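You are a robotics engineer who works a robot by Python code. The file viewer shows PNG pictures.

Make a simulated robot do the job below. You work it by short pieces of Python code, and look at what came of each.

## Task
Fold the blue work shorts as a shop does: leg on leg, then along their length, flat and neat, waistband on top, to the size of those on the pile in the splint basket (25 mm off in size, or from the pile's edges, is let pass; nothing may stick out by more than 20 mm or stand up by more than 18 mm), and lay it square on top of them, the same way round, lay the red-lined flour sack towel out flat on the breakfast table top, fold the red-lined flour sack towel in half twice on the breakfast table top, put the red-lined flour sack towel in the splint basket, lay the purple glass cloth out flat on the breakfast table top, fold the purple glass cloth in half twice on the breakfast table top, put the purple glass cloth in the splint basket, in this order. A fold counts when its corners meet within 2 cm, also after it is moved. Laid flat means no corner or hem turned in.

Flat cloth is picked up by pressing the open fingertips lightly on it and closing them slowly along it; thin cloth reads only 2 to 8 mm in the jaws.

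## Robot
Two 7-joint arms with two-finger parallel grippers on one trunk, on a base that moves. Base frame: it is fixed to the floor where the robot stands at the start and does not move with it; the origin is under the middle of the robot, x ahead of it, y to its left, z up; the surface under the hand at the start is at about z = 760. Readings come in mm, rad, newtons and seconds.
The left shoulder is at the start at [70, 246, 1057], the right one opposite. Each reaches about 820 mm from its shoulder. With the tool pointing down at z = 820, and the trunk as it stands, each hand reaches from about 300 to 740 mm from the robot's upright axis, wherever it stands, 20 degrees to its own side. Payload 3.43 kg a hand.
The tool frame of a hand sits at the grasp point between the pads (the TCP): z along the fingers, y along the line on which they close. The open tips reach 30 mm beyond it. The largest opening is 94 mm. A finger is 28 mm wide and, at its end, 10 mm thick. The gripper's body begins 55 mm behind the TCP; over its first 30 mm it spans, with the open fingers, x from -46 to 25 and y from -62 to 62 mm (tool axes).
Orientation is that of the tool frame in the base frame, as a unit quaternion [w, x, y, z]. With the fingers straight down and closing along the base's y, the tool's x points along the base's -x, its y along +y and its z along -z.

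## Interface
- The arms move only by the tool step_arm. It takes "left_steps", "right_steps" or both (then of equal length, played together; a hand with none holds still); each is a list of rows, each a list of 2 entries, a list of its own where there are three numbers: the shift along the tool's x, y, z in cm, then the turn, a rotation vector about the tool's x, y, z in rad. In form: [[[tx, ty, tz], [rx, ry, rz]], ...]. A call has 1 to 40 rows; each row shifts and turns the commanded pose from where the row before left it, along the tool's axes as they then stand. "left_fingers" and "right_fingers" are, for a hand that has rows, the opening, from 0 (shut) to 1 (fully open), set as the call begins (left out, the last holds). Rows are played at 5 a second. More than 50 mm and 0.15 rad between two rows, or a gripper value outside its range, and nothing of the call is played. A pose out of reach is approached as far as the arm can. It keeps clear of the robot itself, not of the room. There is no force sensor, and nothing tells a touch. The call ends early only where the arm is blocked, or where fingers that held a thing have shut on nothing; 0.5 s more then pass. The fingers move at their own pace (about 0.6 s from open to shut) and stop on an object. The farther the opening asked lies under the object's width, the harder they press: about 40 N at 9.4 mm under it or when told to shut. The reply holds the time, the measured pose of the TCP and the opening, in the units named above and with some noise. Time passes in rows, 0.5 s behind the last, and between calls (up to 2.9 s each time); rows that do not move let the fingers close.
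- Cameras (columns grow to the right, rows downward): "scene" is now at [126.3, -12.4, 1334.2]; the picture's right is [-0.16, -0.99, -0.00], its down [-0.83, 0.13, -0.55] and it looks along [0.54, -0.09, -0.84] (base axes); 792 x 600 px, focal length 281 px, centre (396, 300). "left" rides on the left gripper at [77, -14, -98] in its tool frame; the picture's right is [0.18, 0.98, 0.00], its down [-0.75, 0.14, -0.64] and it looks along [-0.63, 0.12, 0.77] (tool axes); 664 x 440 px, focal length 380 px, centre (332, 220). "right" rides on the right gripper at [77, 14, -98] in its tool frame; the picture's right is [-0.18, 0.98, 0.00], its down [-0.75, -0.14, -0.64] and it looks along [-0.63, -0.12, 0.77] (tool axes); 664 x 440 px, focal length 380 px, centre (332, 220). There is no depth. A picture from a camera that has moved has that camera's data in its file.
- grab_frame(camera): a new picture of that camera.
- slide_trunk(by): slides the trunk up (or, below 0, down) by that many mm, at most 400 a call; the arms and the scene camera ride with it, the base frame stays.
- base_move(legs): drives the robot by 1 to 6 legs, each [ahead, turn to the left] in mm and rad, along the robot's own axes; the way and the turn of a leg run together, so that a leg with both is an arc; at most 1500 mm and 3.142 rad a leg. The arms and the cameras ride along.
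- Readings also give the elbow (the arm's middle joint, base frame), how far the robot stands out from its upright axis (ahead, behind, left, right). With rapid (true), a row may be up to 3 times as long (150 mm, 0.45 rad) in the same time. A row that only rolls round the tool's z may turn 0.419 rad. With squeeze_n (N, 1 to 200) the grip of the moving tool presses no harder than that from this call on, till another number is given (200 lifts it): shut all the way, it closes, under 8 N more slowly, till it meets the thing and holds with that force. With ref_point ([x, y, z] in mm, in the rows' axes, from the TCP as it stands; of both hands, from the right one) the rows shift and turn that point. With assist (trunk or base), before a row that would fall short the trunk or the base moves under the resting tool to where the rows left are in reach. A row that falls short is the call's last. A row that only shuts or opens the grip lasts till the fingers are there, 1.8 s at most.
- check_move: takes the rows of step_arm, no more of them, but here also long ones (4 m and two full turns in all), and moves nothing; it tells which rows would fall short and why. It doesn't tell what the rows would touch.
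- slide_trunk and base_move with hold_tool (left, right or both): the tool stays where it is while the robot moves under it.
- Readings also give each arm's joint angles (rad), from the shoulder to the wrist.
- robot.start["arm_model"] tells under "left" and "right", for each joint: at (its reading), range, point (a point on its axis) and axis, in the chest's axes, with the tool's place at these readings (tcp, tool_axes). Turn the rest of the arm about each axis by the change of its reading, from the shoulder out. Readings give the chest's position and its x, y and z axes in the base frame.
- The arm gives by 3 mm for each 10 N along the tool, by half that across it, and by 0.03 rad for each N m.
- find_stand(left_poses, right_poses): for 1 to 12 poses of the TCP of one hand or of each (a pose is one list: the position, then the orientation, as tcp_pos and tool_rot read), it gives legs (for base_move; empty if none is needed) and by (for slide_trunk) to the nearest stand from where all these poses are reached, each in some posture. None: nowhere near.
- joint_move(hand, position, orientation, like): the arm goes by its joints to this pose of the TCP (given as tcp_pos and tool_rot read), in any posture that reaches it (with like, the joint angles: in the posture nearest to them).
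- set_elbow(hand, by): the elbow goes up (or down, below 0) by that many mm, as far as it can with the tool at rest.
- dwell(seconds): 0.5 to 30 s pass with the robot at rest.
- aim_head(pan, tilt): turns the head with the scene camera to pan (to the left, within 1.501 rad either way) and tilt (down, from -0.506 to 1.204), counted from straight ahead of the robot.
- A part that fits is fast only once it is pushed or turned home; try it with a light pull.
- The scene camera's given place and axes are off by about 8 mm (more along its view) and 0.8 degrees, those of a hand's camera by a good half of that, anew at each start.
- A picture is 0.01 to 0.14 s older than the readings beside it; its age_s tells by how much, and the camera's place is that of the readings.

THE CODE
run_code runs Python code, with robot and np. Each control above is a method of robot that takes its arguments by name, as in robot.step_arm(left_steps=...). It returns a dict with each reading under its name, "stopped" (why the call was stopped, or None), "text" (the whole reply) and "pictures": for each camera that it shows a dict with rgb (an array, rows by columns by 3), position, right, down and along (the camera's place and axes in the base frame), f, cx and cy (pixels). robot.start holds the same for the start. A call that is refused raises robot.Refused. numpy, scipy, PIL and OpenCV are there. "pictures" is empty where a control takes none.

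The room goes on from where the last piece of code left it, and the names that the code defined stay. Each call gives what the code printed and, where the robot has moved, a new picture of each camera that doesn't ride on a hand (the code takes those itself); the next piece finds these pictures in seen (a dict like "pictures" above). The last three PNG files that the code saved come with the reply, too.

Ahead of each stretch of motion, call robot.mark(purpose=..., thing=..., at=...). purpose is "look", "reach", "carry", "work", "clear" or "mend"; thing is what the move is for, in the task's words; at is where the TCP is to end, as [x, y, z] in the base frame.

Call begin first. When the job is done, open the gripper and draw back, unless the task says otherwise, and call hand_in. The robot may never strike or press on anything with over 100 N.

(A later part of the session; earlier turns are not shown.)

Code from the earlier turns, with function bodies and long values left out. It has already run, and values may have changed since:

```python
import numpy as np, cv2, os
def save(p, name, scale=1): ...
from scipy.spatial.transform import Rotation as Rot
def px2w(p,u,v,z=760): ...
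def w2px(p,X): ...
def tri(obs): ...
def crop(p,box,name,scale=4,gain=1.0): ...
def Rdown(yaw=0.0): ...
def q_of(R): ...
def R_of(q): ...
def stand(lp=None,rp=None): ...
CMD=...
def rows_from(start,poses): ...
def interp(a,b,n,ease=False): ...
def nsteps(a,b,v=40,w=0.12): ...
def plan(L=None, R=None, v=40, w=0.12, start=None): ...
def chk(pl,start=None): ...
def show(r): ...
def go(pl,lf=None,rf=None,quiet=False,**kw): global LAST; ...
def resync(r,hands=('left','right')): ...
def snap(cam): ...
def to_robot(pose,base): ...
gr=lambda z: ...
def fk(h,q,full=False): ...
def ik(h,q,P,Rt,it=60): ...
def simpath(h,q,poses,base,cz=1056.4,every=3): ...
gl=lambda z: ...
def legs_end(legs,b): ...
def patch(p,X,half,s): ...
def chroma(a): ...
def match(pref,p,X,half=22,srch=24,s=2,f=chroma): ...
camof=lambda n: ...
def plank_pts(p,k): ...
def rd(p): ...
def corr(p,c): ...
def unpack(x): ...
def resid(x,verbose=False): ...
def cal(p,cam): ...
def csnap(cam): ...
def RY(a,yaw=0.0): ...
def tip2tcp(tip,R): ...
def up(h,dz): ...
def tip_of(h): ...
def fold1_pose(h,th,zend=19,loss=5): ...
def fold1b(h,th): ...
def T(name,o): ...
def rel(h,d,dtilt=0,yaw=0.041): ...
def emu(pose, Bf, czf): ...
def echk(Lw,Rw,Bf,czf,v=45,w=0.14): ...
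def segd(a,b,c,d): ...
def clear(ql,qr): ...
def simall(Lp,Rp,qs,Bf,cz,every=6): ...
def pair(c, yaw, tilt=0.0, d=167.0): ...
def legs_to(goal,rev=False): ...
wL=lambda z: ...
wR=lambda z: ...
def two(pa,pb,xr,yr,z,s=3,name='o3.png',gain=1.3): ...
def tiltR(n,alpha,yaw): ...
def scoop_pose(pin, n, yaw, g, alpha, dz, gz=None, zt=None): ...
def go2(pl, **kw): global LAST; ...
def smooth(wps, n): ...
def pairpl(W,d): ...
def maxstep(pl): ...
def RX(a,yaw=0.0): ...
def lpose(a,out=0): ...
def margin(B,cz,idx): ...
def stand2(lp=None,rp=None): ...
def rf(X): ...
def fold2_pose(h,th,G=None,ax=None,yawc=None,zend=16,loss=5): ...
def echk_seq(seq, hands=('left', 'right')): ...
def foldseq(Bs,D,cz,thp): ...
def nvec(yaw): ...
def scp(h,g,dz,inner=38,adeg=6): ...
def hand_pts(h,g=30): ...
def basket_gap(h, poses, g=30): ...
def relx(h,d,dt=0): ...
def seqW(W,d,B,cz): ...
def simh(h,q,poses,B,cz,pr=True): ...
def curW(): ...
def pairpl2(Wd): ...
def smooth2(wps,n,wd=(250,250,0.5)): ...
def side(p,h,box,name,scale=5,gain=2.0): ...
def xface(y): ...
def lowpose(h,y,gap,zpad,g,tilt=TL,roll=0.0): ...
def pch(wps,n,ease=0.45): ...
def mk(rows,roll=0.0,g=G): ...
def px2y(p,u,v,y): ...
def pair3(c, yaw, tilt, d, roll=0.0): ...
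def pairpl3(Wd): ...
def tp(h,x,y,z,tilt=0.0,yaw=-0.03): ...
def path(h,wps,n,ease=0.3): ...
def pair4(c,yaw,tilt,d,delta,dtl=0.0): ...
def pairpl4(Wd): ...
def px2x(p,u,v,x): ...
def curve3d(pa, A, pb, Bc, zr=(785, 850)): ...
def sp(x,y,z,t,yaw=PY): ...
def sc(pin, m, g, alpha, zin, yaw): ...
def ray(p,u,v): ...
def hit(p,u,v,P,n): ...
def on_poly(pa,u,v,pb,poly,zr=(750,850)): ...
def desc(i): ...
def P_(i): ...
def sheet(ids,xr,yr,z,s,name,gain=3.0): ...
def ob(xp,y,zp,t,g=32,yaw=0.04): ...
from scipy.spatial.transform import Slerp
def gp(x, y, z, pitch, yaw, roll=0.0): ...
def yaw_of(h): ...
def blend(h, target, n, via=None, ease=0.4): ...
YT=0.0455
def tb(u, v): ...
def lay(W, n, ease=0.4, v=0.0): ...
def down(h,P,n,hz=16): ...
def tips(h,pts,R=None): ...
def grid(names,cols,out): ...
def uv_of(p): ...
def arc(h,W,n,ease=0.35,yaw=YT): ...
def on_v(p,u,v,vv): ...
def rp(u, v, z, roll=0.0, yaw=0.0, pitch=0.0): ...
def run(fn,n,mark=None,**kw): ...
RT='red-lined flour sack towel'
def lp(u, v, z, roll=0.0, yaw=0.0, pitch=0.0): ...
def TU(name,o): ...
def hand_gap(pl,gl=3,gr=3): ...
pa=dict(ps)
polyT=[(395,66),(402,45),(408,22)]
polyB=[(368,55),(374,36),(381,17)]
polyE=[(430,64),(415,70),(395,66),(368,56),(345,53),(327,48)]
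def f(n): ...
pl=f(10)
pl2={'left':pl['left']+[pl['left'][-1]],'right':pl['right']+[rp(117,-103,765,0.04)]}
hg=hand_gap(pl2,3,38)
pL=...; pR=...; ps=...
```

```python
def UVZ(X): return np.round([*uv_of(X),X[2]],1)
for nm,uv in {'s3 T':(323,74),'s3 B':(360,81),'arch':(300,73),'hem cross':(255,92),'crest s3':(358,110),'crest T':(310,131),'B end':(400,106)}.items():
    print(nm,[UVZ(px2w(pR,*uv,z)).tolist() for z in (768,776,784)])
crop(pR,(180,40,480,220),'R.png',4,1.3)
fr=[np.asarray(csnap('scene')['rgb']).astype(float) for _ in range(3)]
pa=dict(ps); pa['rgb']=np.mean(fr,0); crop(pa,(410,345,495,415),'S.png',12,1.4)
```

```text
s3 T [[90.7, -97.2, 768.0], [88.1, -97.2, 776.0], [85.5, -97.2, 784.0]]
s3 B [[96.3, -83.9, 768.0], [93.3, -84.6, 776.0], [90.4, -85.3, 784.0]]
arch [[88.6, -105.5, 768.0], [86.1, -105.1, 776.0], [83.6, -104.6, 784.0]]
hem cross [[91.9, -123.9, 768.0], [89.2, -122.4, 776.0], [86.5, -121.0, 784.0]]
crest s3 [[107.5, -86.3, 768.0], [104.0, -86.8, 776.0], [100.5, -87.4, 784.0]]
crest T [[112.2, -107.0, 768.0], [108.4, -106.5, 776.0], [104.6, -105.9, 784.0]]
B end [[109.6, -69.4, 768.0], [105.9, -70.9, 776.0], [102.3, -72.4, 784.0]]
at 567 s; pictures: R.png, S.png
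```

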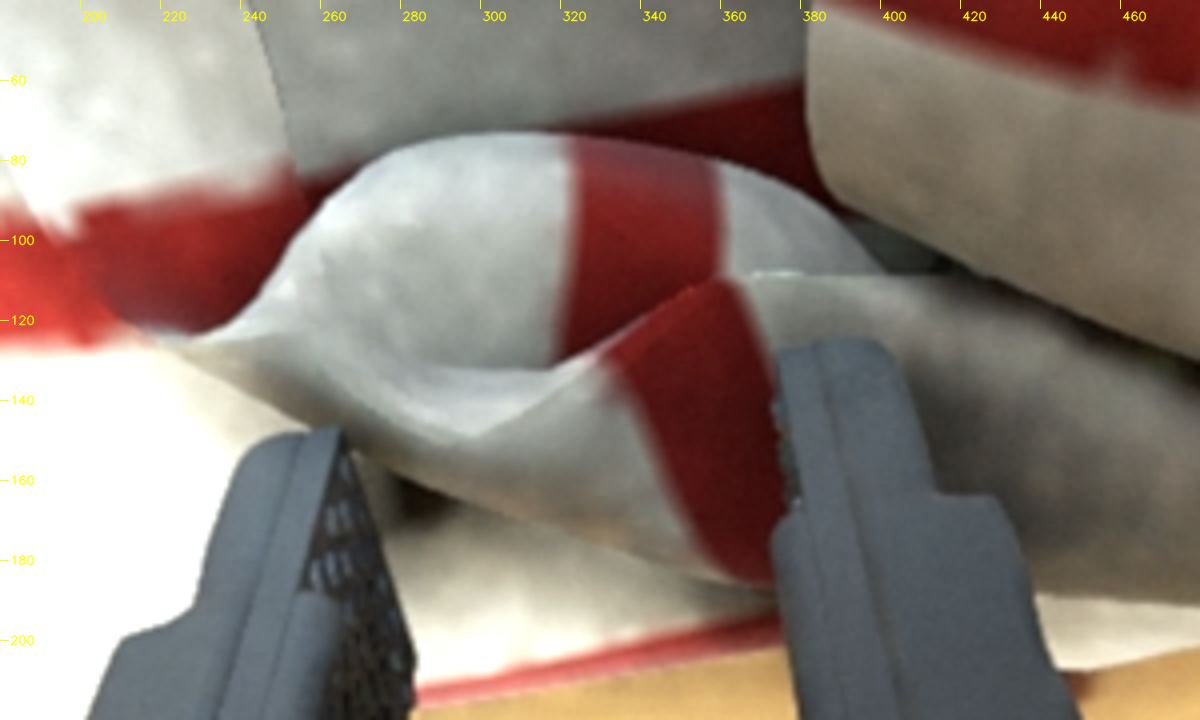

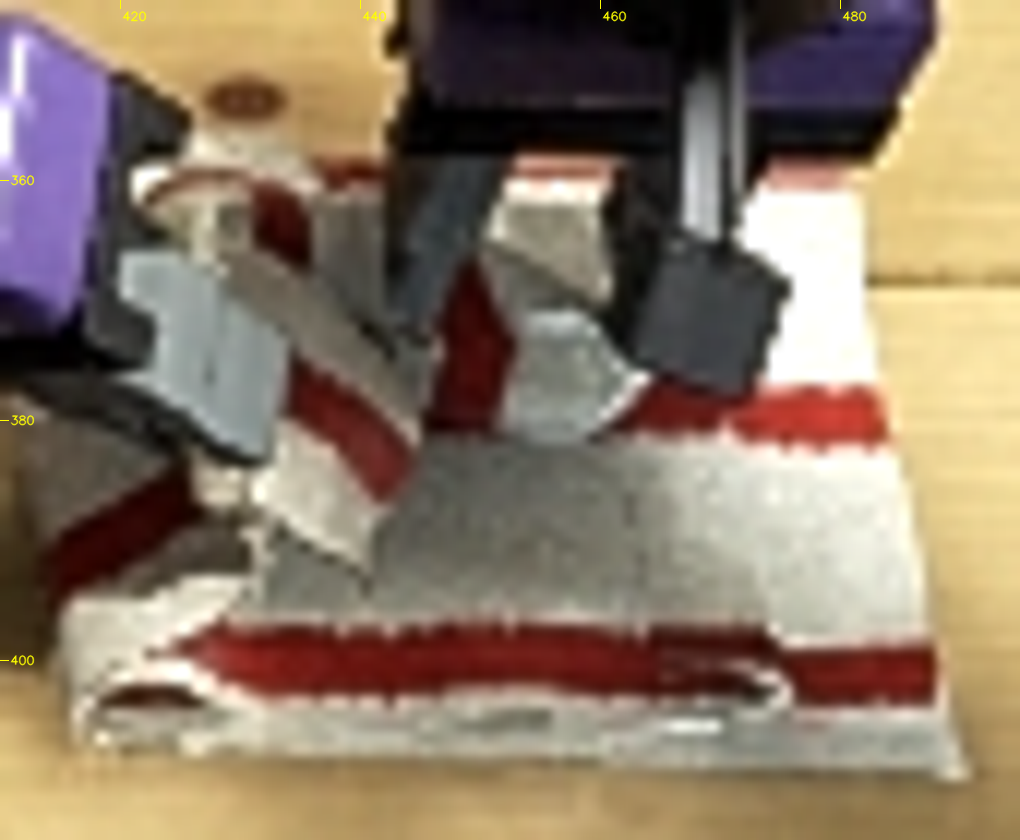

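```python
def f(n):
    return {'left':[lp(*w) for w in pch([(0,69,-33,825,-0.7,-0.3,0),(7,48,-38,808,-0.68,-0.25,0.42),(10,46,-39,806,-0.68,-0.25,0.48)],n,0.3)],
            'right':[rp(*w) for w in pch([(0,117,-103,790,0.08),(4,112,-100,800,0.08),(8,96,-95,798,0.06),(10,93,-94,792,0.05)],n,0.4)]}
pl=f(8); pl2={'left':pl['left']+[pl['left'][-1]],'right':pl['right']+[rp(100,-91,763,0.0)]}
hg=hand_gap(pl2,3,38); print(hg)
if hg.min()>12:
    r=run(f,8,('mend',RT),rf=34/94)
    pR=csnap('right'); pL=csnap('left'); ps=csnap('scene'); save(pR,'R.png',1.5); save(pL,'L.png',1.5)
```

```text
[36. 41. 40. 36. 31. 27. 25. 23. 13.]
8 rows {'left': (8.6, 0.093), 'right': (7.7, 0.009)}
t 568.9 stopped None base [-87.4, -62.1, 0.028] chest z 1152
 left [ 308.2 -122.5  827.9] err [ 0.8 -1.7  1.2] rot err 0.004 w 3.1 j [ 0.76  0.51  1.68  2.06 -0.05  1.16  1.26] elbow [158.0, 311.0, 961.0]
 right [ 371.4 -191.2  821.7] err [-0.1 -0.  -0.3] rot err 0.004 w 34.3 j [ 1.76  0.67  0.94  1.87 -1.23 -1.16  1.44] elbow [234.0, -456.0, 1181.0]
at 569 s; pictures: scene, R.png, L.png
```

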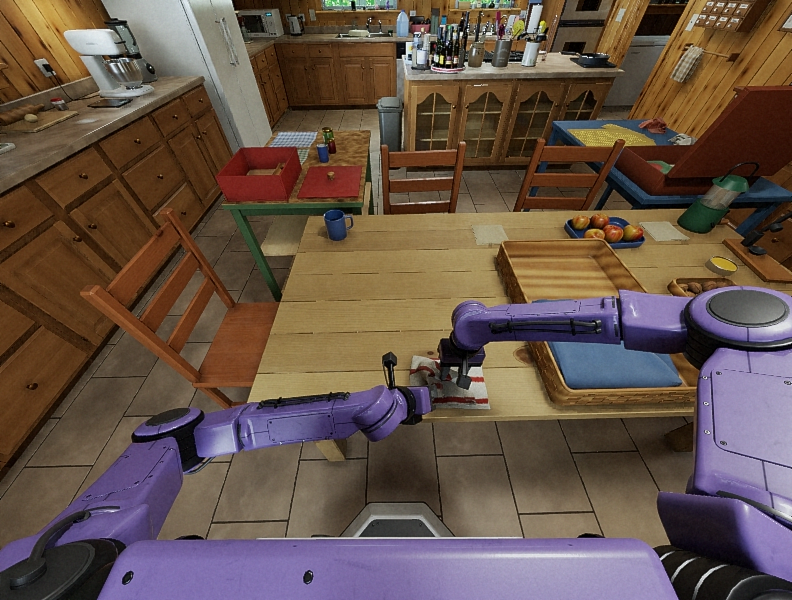

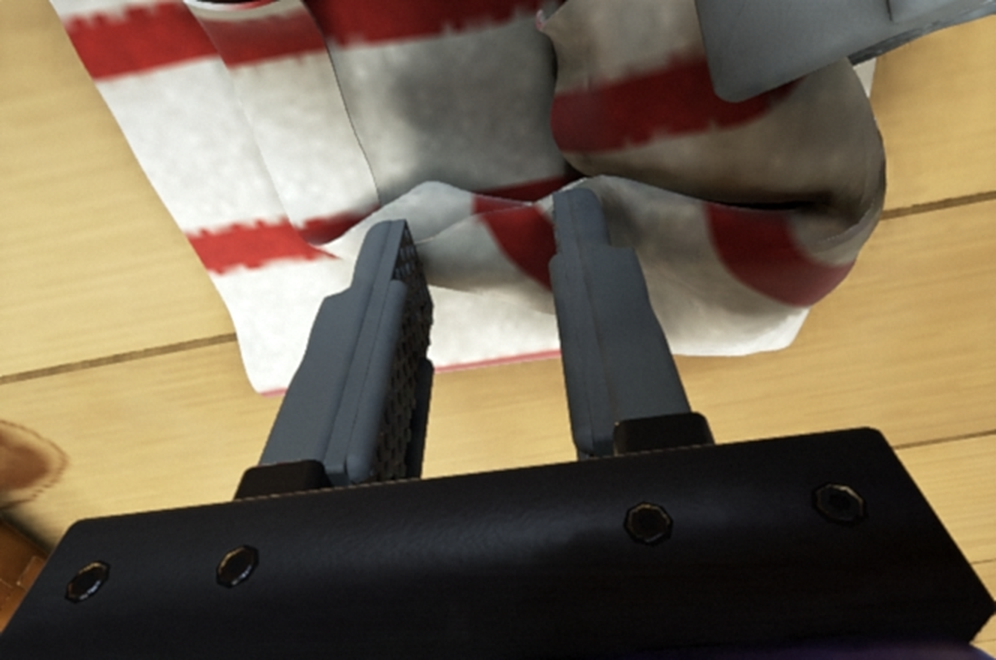

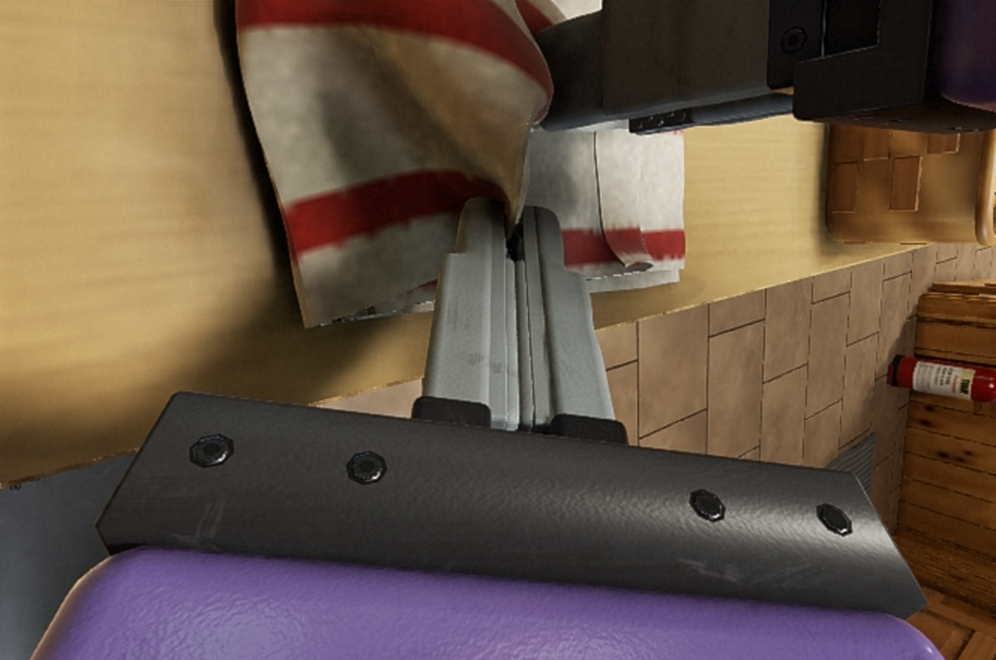

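```python
print(tip_of('left'),tip_of('right'))
def f(n):
    return {'left':[lp(*w) for w in pch([(0,46,-39,806,-0.68,-0.25,0.48),(3,48,-35,818,-0.65,-0.25,0.42),(10,66,-22,880,-0.5,-0.35,0.15)],n,0.3)],
            'right':[rp(*w) for w in pch([(0,93,-94,792,0.05),(3,92,-108,815,0.12),(10,85,-175,840,0.45)],n,0.3)]}
hg=hand_gap(f(9),3,34); print(hg)
if hg.min()>12:
    r=run(f,9,('mend',RT))
    pR=csnap('right'); pL=csnap('left'); ps=csnap('scene'); save(pR,'R.png',1.5); save(pL,'L.png',1.5); crop(ps,(400,330,510,420),'S.png',10,1.2)
```

```text
[ 321.97628025 -136.86735919  806.        ] [ 371.42927439 -189.67267493  792.        ]
[ 29.  36.  43.  52.  61.  73.  89. 107. 123.]
9 rows {'left': (13.5, 0.064), 'right': (14.6, 0.061)}
t 571.2 stopped None base [-87.4, -62.1, 0.028] chest z 1152
 left [ 336.1 -106.2  907.1] err [ 0.  -1.2  1.1] rot err 0.004 w 3.1 j [1.12 0.48 1.77 1.97 0.7  1.41 0.74] elbow [217.0, 306.0, 1039.0]
 right [ 367.9 -283.9  867. ] err [ 0.2  0.1 -0. ] rot err 0.002 w 34.3 j [ 1.74  1.21  1.05  1.94 -0.93 -1.11  0.81] elbow [125.0, -560.0, 1159.0]
at 572 s; pictures: scene, R.png, L.png, S.png
```

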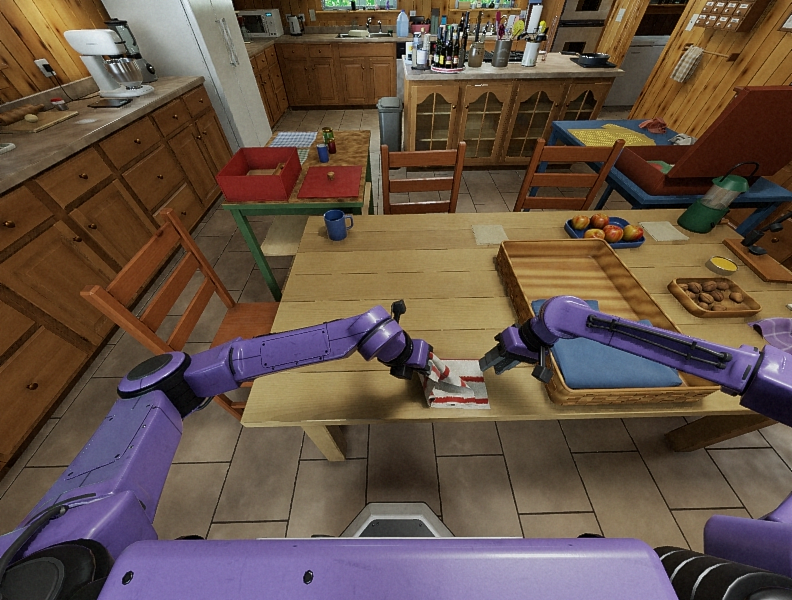

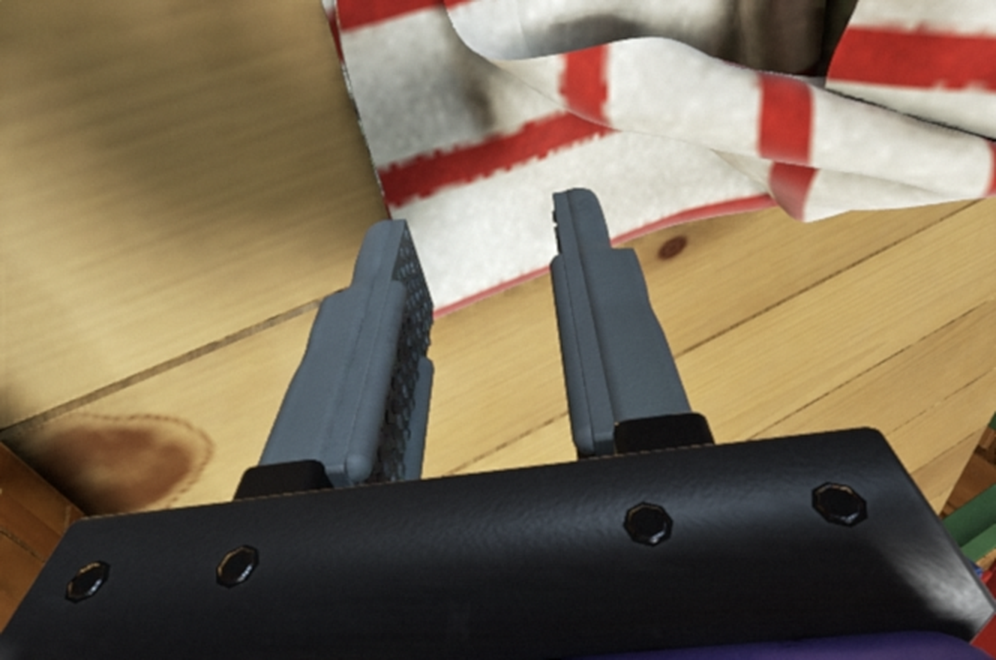

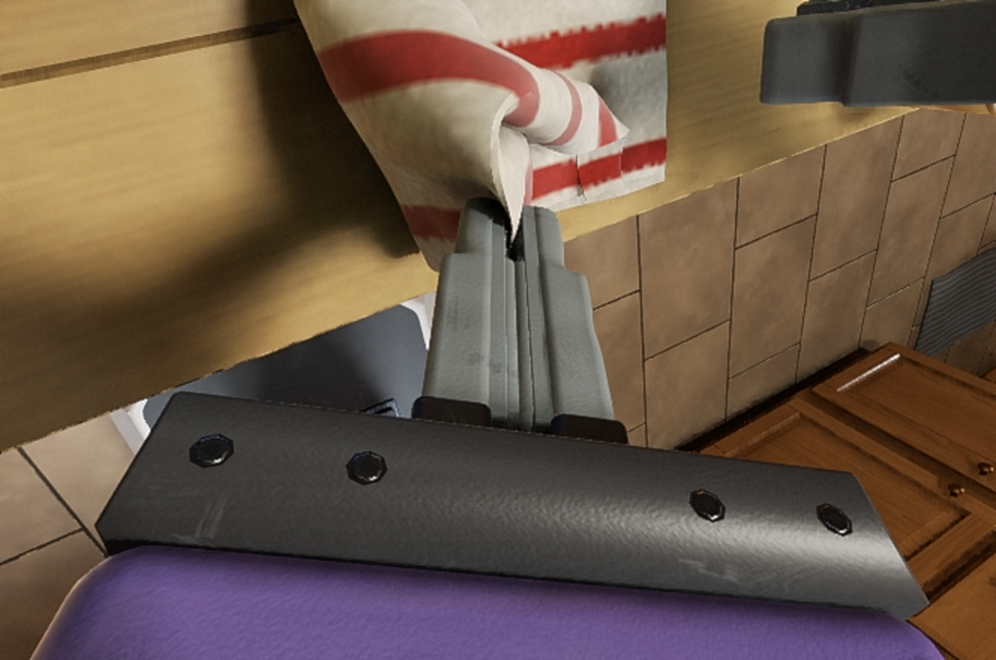

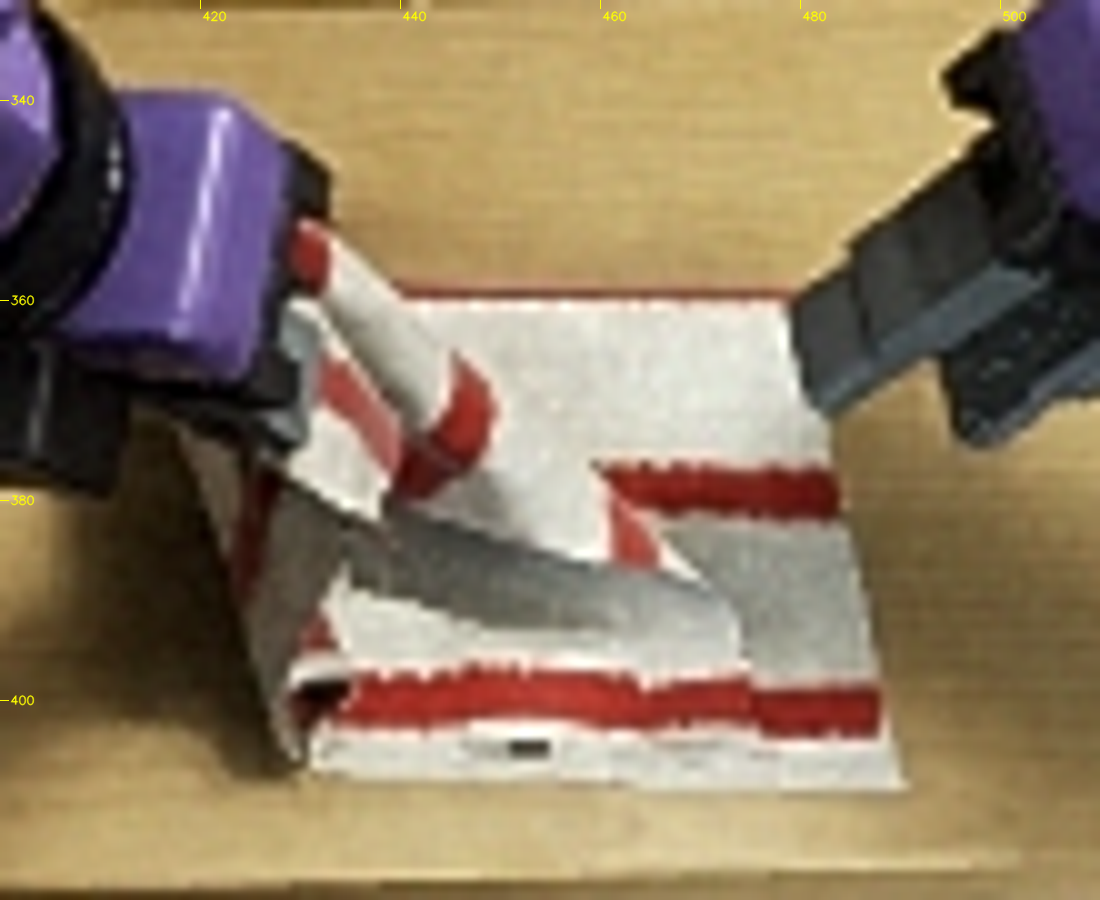

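```python
fr=[np.asarray(csnap('scene')['rgb']).astype(float) for _ in range(3)]
pa=dict(ps); pa['rgb']=np.mean(fr,0); crop(pa,(420,345,485,410),'S.png',16,1.3)
crop(pR,(280,0,664,160),'R.png',4,1.0); crop(pL,(300,10,460,150),'L.png',6,1.1)
TU('s3 T',[(pR,507,48),(pa,443,380.5)]); TU('s3 B',[(pR,539,56),(pa,439,379.5)])
TU('s4 a',[(pR,377,37),(pa,465.7,386.8)]); TU('s4 b',[(pR,404,29),(pa,461,386)])
TU('s3 back',[(pR,506,104),(pa,449,372)])
```

```text
s3 T [ 73.7 -66.8 815.4] [4.7 4.7]
s3 B [ 75.7 -56.5 824.1] [7.8 7.8]
s4 a [  60.2 -123.4  795.9] [0.2 0.2]
s4 b [  60.1 -111.3  799.9] [0.4 0.4]
s3 back [ 89.1 -82.  832.3] [6.5 6.5]
at 572 s; pictures: S.png, R.png, L.png
```

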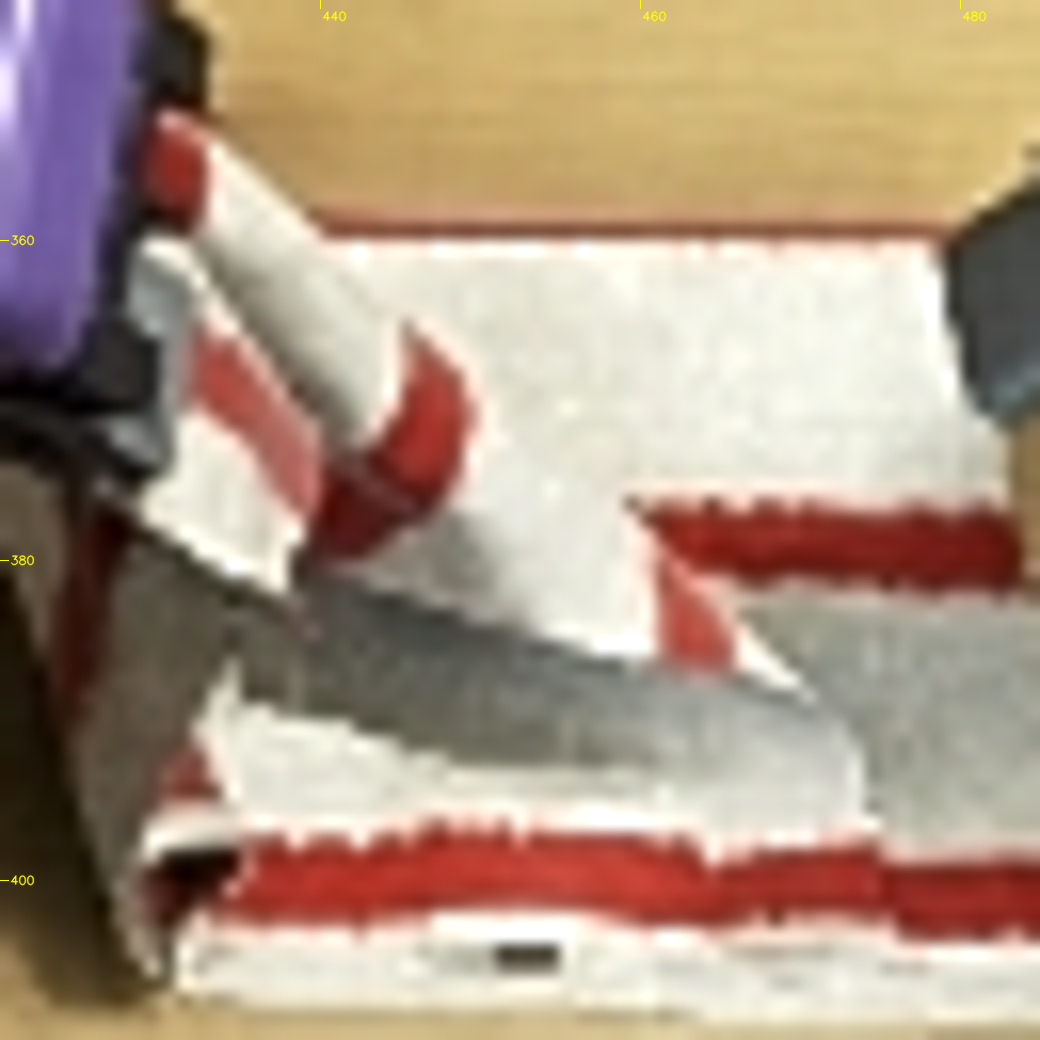

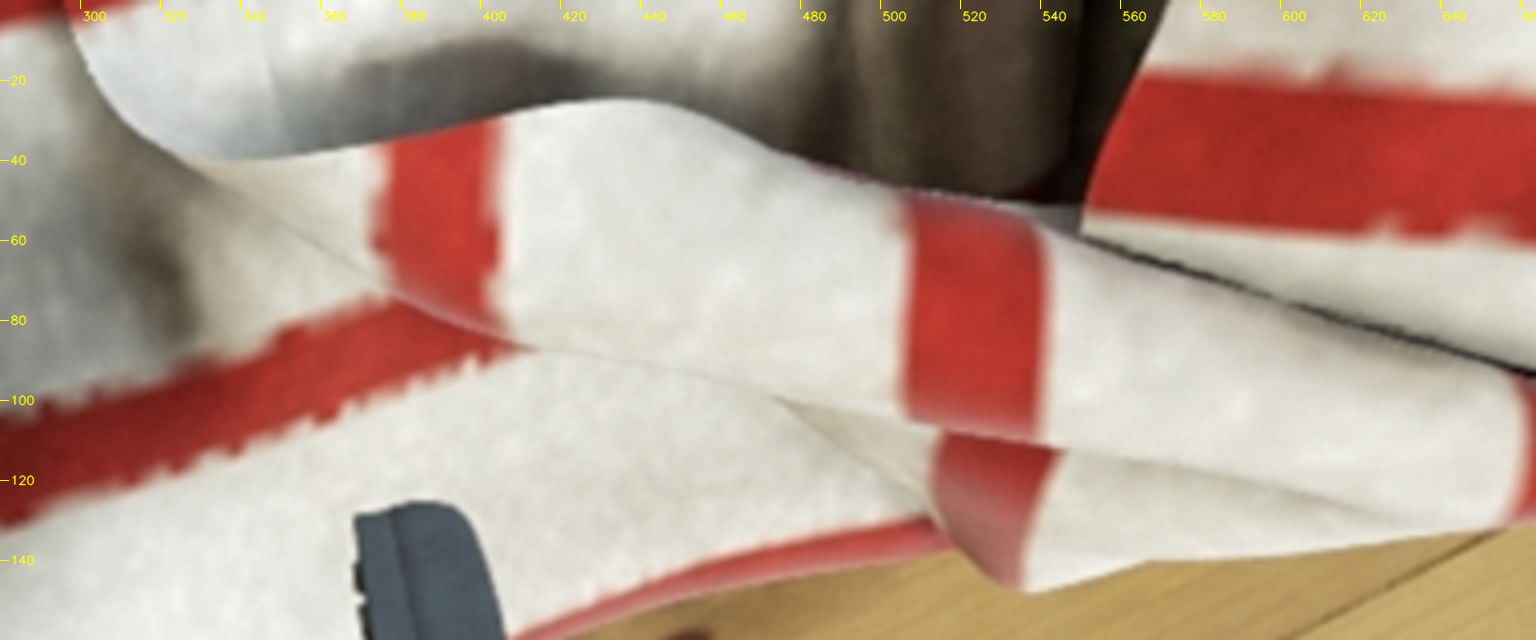

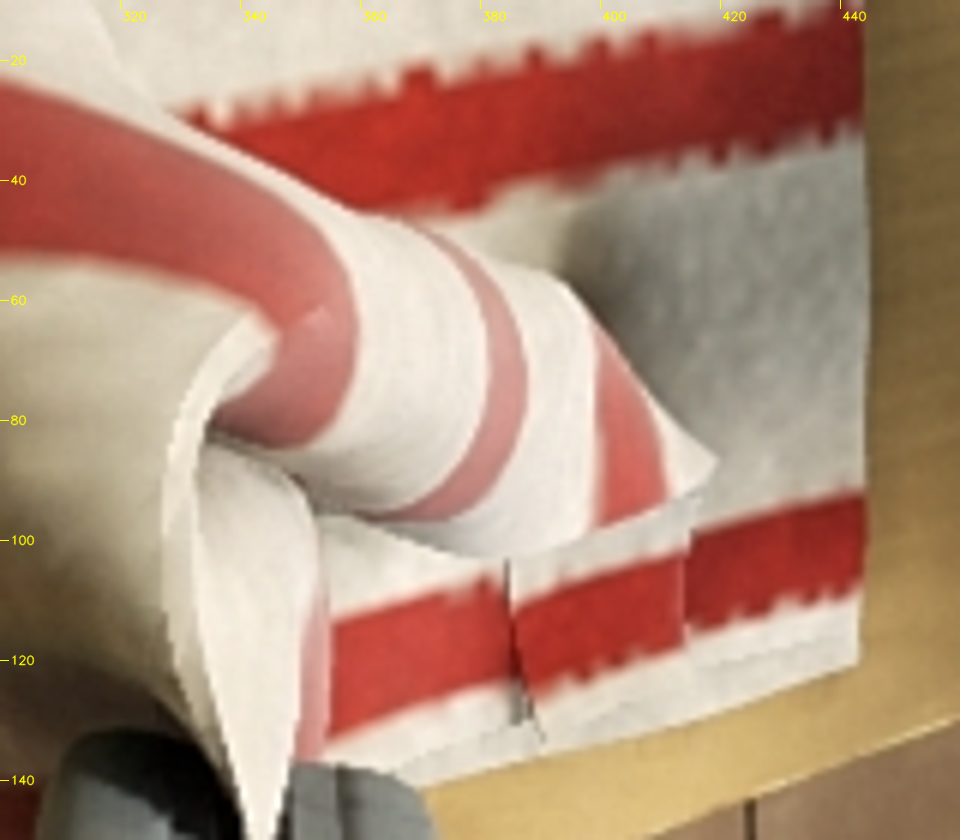

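```python
polyS=[(466,386.8),(461,386),(455,385),(449,383),(443,381),(438,380)]
for uv in [(404,29),(420,25.5),(435,24),(450,27),(465,34),(480,41),(495,45),(507,47),(530,51)]:
    X,e=on_poly(pR,*uv,pa,polyS,(770,860)); print('edge',uv,UVZ(X),e,np.round(w2px(pL,X)[0]))
TU('s4 back',[(pR,379,73),(pL,410.5,82)])
TU('s4 back b',[(pR,403,84),(pL,399,64),(pa,460.5,378)])
for uv in [(507,60),(507,80),(506,100)]:
    X,e=on_poly(pR,*uv,pL,[(372,97),(381,92),(387,80),(387,66),(381,56),(372,49)],(770,860)); print('s3 T side',uv,UVZ(X),e)
```

```text
edge (404, 29) [  59.  -113.1  802.5] 0.0 [403.  99.]
edge (420, 25.5) [  59.  -106.4  805. ] 0.0 [396. 102.]
edge (435, 24) [ 60.3 -98.7 805.5] 0.0 [387. 103.]
edge (450, 27) [ 64.6 -88.8 803.5] 0.1 [371. 100.]
edge (465, 34) [ 71.4 -76.8 800. ] 0.1 [350.  93.]
edge (480, 41) [ 81.  -59.2 791.5] 0.0 [316.  83.]
edge (495, 45) [ 82.3 -57.  800. ] 1.9 [319.  83.]
edge (507, 47) [ 82.2 -56.4 807.5] 3.2 [323.  85.]
edge (530, 51) [ 82.2 -55.  820.5] 5.6 [331.  88.]
s4 back [  70.9 -124.5  799.7] [4.3 4.3]
s4 back b [  81.8 -113.9  800.7] [2.1 1.3 0.8]
s3 T side (507, 60) [ 76.8 -80.4 831. ] 0.1
s3 T side (507, 80) [ 84.2 -82.3 834. ] 0.4
s3 T side (506, 100) [ 95.  -79.5 832. ] 0.2
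at 572 s; pictures: none, as the robot has not moved
```

```python
RT_=Rot.from_euler('z',YT)
def axp(u,v,z,zd,xd):
    # tip pose from tool axes given in table coordinates (xd: toward the hand camera)
    zd=np.array(zd,float); zd/=np.linalg.norm(zd); xd=np.array(xd,float); xd-=zd*(xd@zd); xd/=np.linalg.norm(xd)
    return tip2tcp((*tb(u,v),z),RT_*Rot.from_matrix(np.stack([xd,np.cross(zd,xd),zd],1)))
zd=(np.cos(0.2),0.12,-np.sin(0.2)); xd=(0,-np.cos(0.4),-np.sin(0.4))
Gp=axp(77,-101,809,zd,xd); Pre=axp(35,-106,817,zd,xd)
def chain(h,keys,n,ease=0.35):
    # keys: (t,pose); pchip on the tip, slerp on the orientation, starting from the commanded pose
    ps_=[CMD[h]]+[k[1] for k in keys]; ts=[0]+[k[0] for k in keys]
    W=pch([(t,*(p[0]+p[1].apply([0,0,30.])),t) for t,p in zip(ts,ps_)],n,ease)
    sl=Slerp(ts,Rot.concatenate([p[1] for p in ps_]))
    return [tip2tcp(w[:3],sl(float(np.clip(w[3],0,ts[-1])))) for w in W]
mid=axp(45,-140,835,(0.75,0.35,-0.56),(-0.45,-0.75,-0.4))
Rp=chain('right',[(6,mid),(10,Pre)],18)+[Gp]
pl={'left':[CMD['left']]*len(Rp),'right':Rp}
print(maxstep({'right':Rp}),hand_gap(pl,3,40))
def table_gap(h,poses,g=30):
    P=hand_pts(h,g); m=1e9
    for p,R in poses:
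        X=p+R.apply(P); du=X[:,0]-xface(X[:,1]); dz=X[:,2]-760
        d=np.where(du>0,dz,np.hypot(du,np.clip(dz,0,None))); m=min(m,d.min())
    return round(float(m),1)
print(table_gap('right',Rp,40))
fin=[axp(100,-125,822,(0.6,0.3,-0.74),(-0.3,-0.85,-0.3)),rp(112,-150,810,0.4,0.5),rp(112,-168,782,0.7)]
r=chk({'right':Rp+fin})
```

```text
{'right': (np.float64(43.0), np.float64(0.162))} [118. 113. 107.  96.  90.  88.  89.  91.  98. 100. 100.  99.  98.  97.  95.  91.  87.  84.  74.]
16.0
every row is in reach
at 572 s; pictures: scene
```

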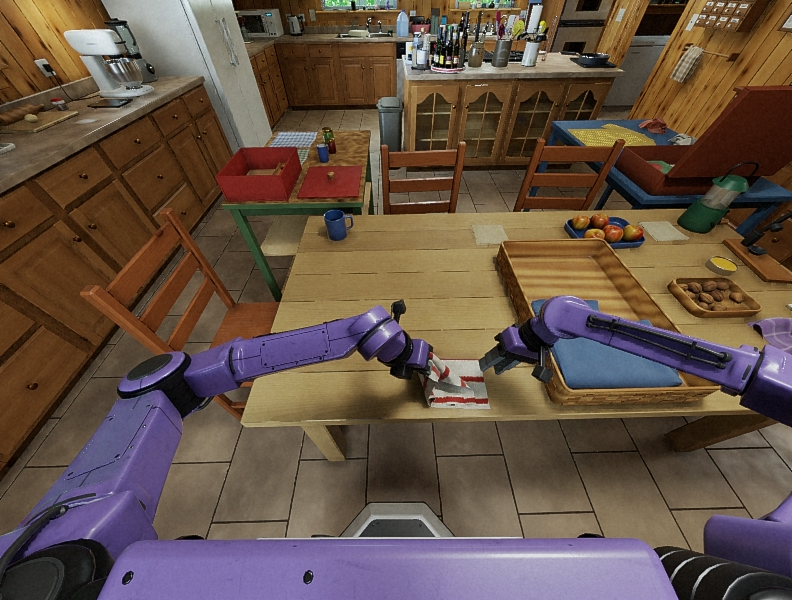

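```python
r=run(lambda n:{'right':chain('right',[(6,mid),(10,Pre)],n,0.2)},18,('mend',RT),rf=38/94)
pR=csnap('right'); pL=csnap('left'); ps=csnap('scene'); save(pR,'R.png',1.8); crop(pL,(300,10,520,230),'L.png',4,1.1)
```

```text
19 rows {'right': (7.3, 0.143)}
t 577.5 stopped None base [-87.4, -62.1, 0.028] chest z 1152
 left [ 336.3 -106.3  907.2] err [ 0.2 -1.3  1.2] rot err 0.004 w 3.1 j [1.11 0.48 1.77 1.97 0.7  1.41 0.74] elbow [217.0, 306.0, 1039.0]
 right [ 284.6 -209.4  822.8] err [-0.4 -0.2 -0.1] rot err 0.003 w 38.4 j [ 1.66 -0.13  0.16  2.28 -1.07  2.65 -2.39] elbow [276.0, -253.0, 1147.0]
at 577 s; pictures: scene, R.png, L.png
```

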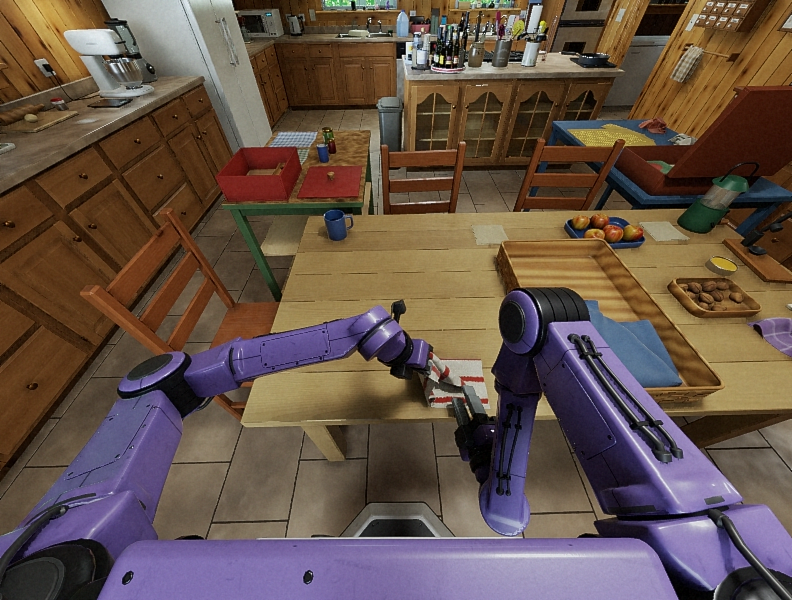

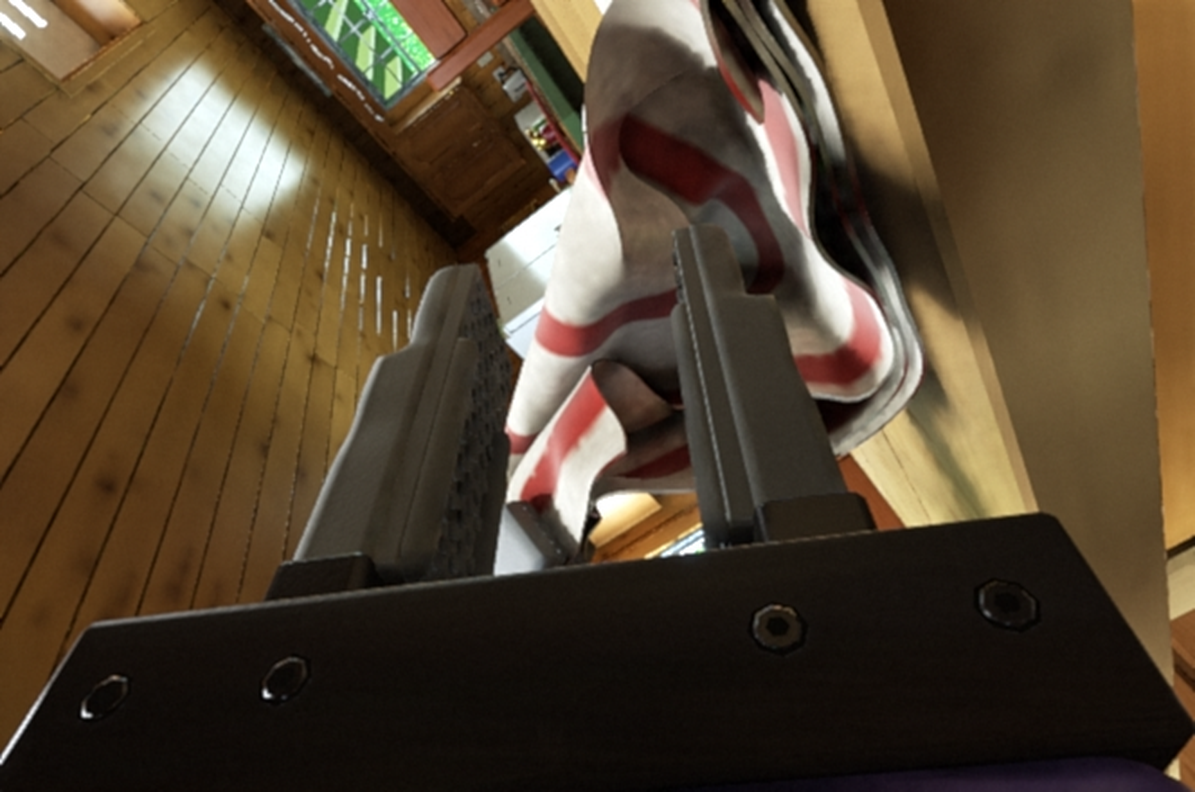

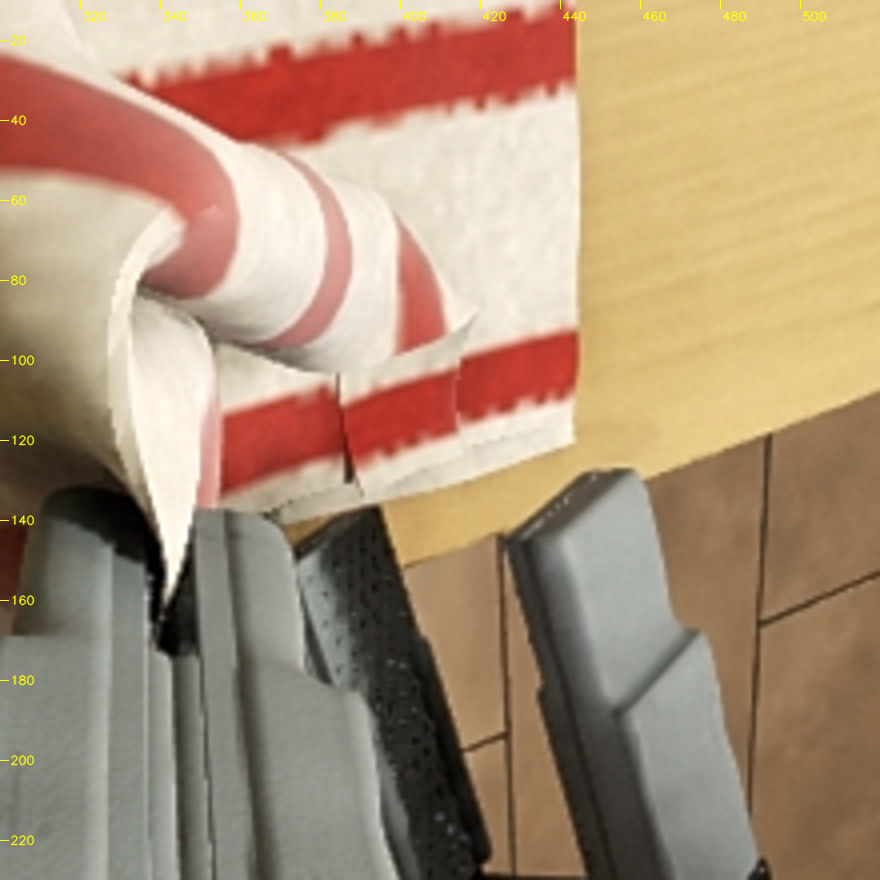

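```python
import inspect
pS=csnap('scene'); pL=csnap('left'); pR=csnap('right')
save(pL,'L.png',2); save(pR,'R.png',2); crop(pS,(250,200,520,460),'S.png',4,1.2)
for h in ('left','right'):
    t=tip_of(h); print(h,np.round([*uv_of(t),t[2]],1), np.round((RT_.inv()*CMD[h][1]).as_matrix().T,2))
print(np.round(Gp[0],1), np.round((RT_.inv()*Gp[1]).as_matrix().T,2))
print(fin)
```

```text
left [ 66. -22. 880.] [[ 0.93 -0.23  0.29]
 [-0.34 -0.85  0.41]
 [ 0.15 -0.47 -0.87]]
right [  35. -106.  817.] [[ 0.03 -0.92 -0.4 ]
 [-0.23  0.38 -0.9 ]
 [ 0.97  0.12 -0.2 ]]
[ 326.8 -202.3  814.9] [[ 0.03 -0.92 -0.4 ]
 [-0.23  0.38 -0.9 ]
 [ 0.97  0.12 -0.2 ]]
[(array([ 362.23890644, -230.14339691,  844.22668805]), Rotation.from_matrix(array([[-0.14687089, -0.79656735,  0.58643789],
                            [-0.85654572,  0.39894388,  0.32737318],
                            [-0.4947306 , -0.45422928, -0.7408896 ]]))), (array([ 393.48810398, -256.42097564,  837.63182982]), Rotation.from_matrix(array([[-0.85658935, -0.51569464, -0.01771242],
                            [-0.48103938,  0.78566418,  0.38901532],
                            [-0.1866971 ,  0.34174675, -0.92106099]]))), (array([ 394.65450253, -282.03841584,  804.94526562]), Rotation.from_matrix(array([[-0.99896505, -0.03478831, -0.02930179],
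                            [-0.0454843 ,  0.76405062,  0.64355096],
                            [ 0.        ,  0.64421769, -0.76484219]])))]
at 577 s; pictures: L.png, R.png, S.png
```

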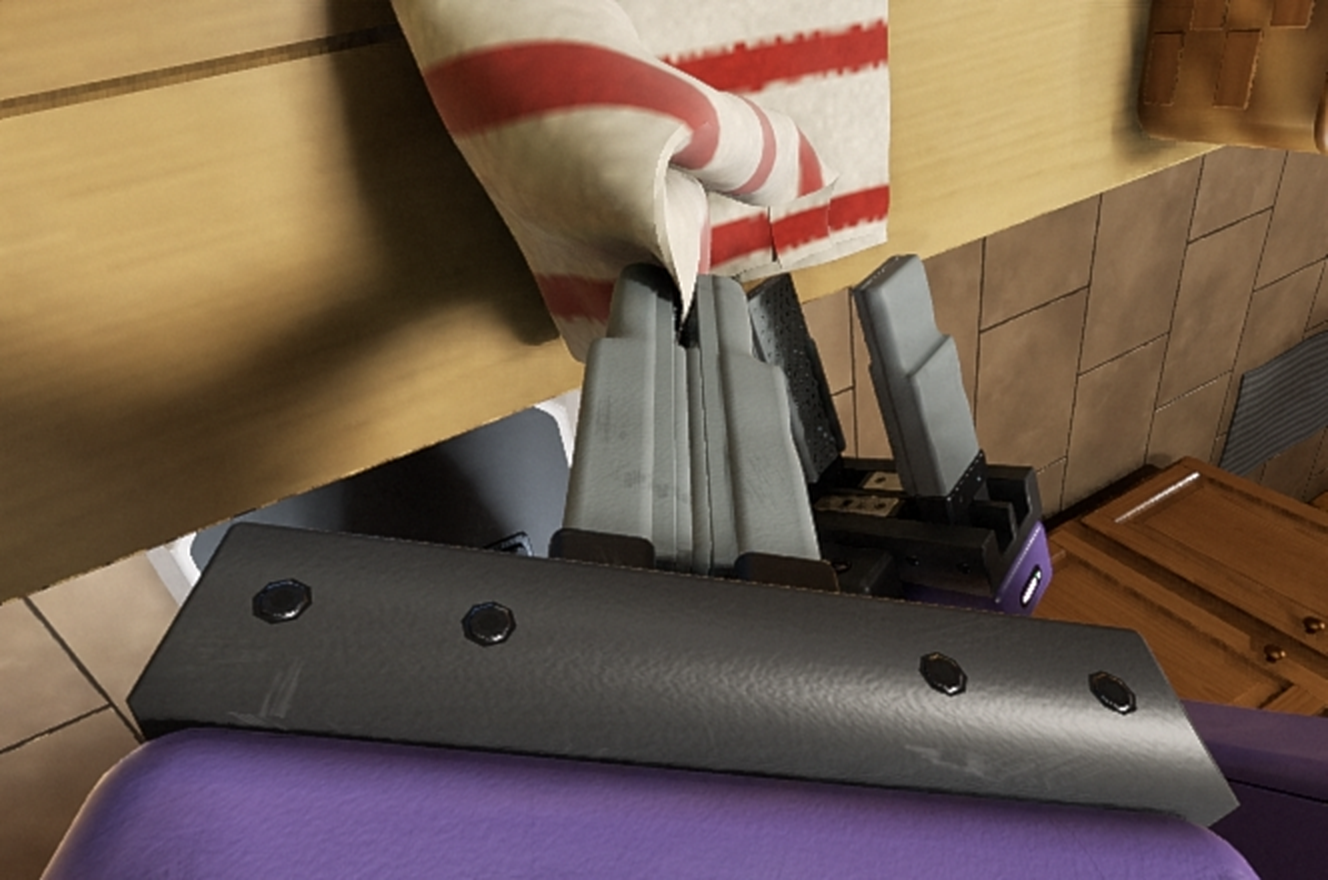

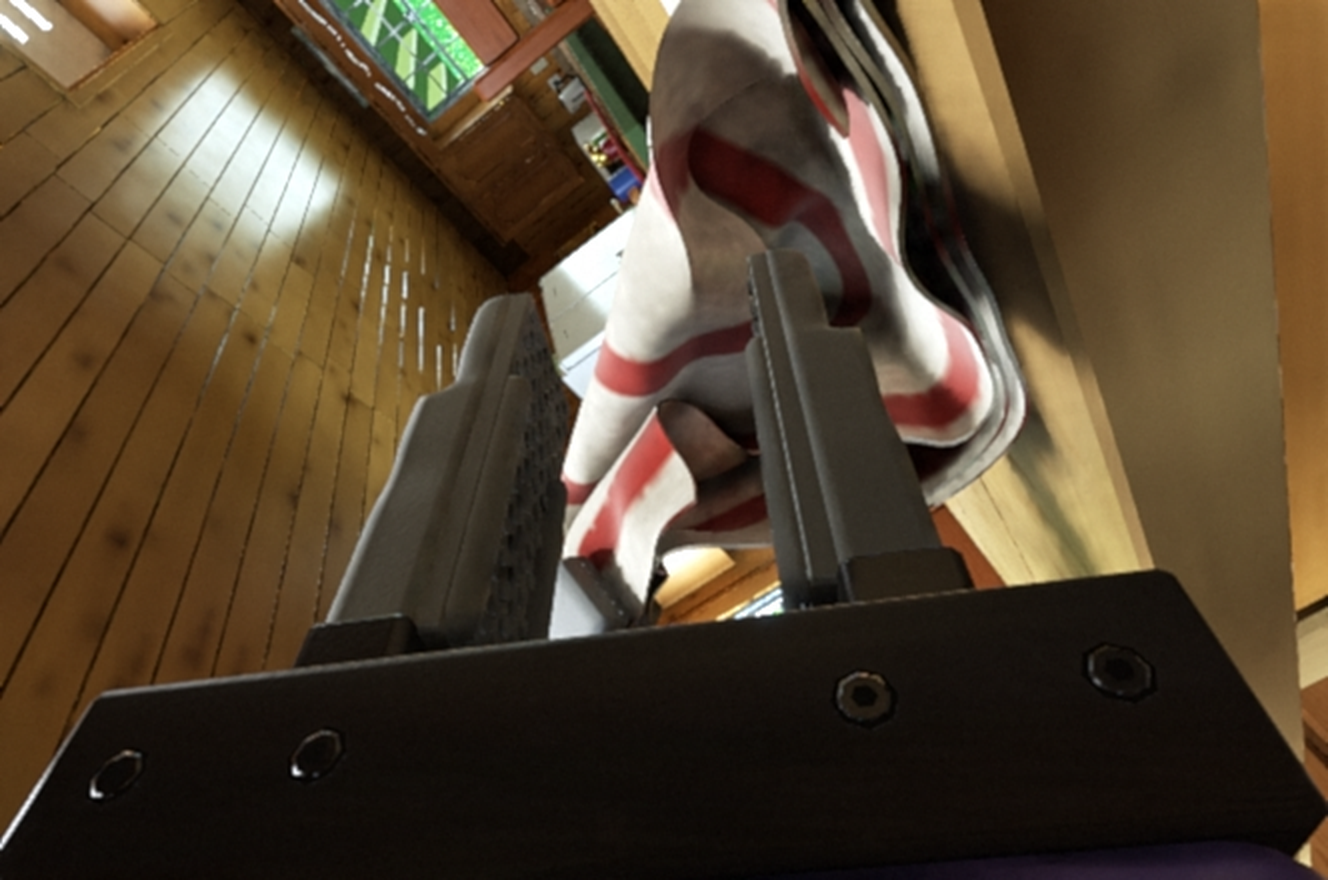

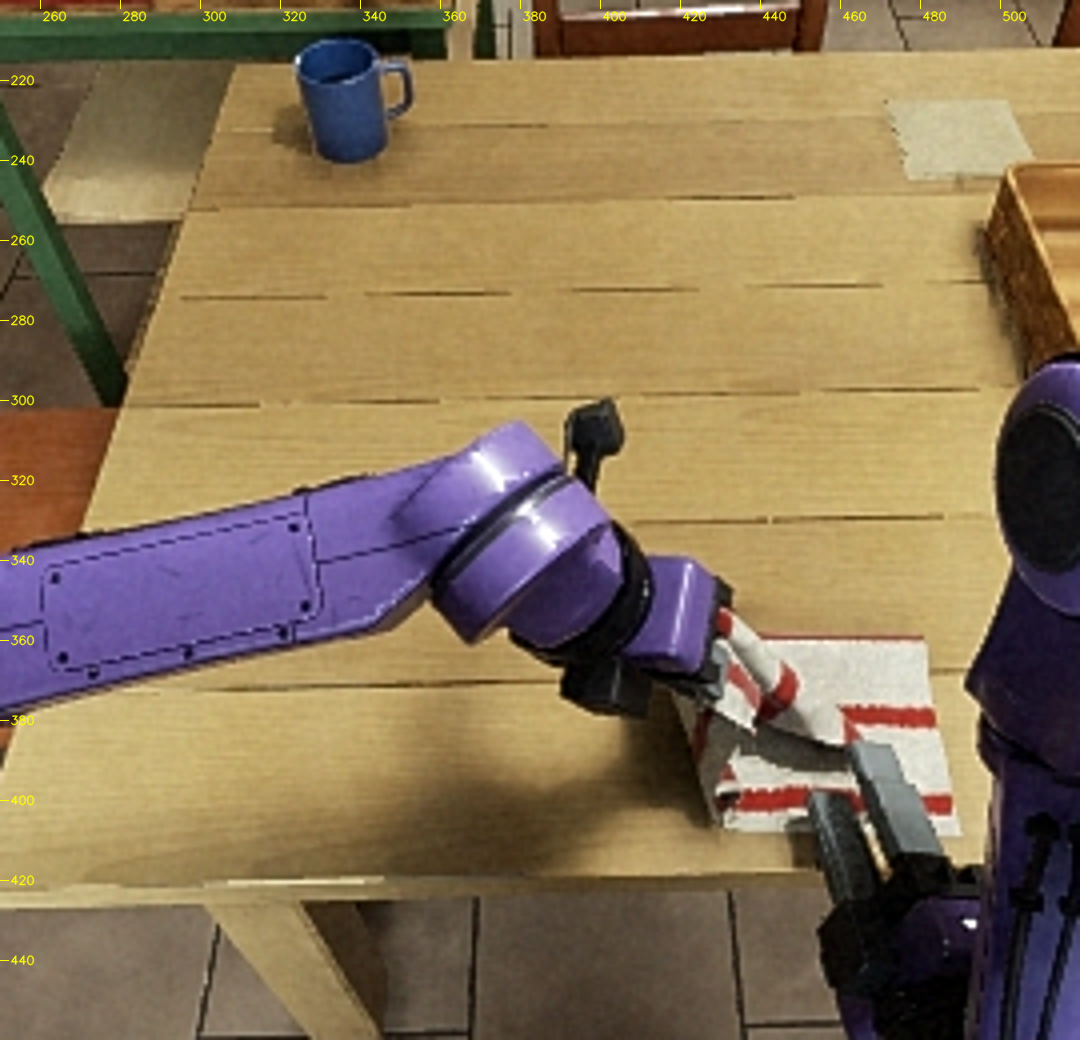

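```python
r=run(lambda n:{'right':blend('right',Gp,n)},5,('mend',RT))
pL=csnap('left'); pR=csnap('right'); pS=csnap('scene')
save(pL,'L.png',2); save(pR,'R.png',2)
```

```text
5 rows {'right': (10.5, 0.0)}
t 578.9 stopped None base [-87.4, -62.1, 0.028] chest z 1152
 left [ 336.4 -106.1  907.1] err [ 0.3 -1.1  1.1] rot err 0.004 w 3.1 j [1.11 0.48 1.77 1.97 0.7  1.41 0.74] elbow [217.0, 306.0, 1039.0]
 right [ 327.3 -202.5  814.8] err [ 0.5 -0.2 -0.1] rot err 0.002 w 38.4 j [ 1.68  0.01  0.21  2.18 -0.96  2.34 -2.28] elbow [280.0, -292.0, 1154.0]
at 579 s; pictures: scene, L.png, R.png
```

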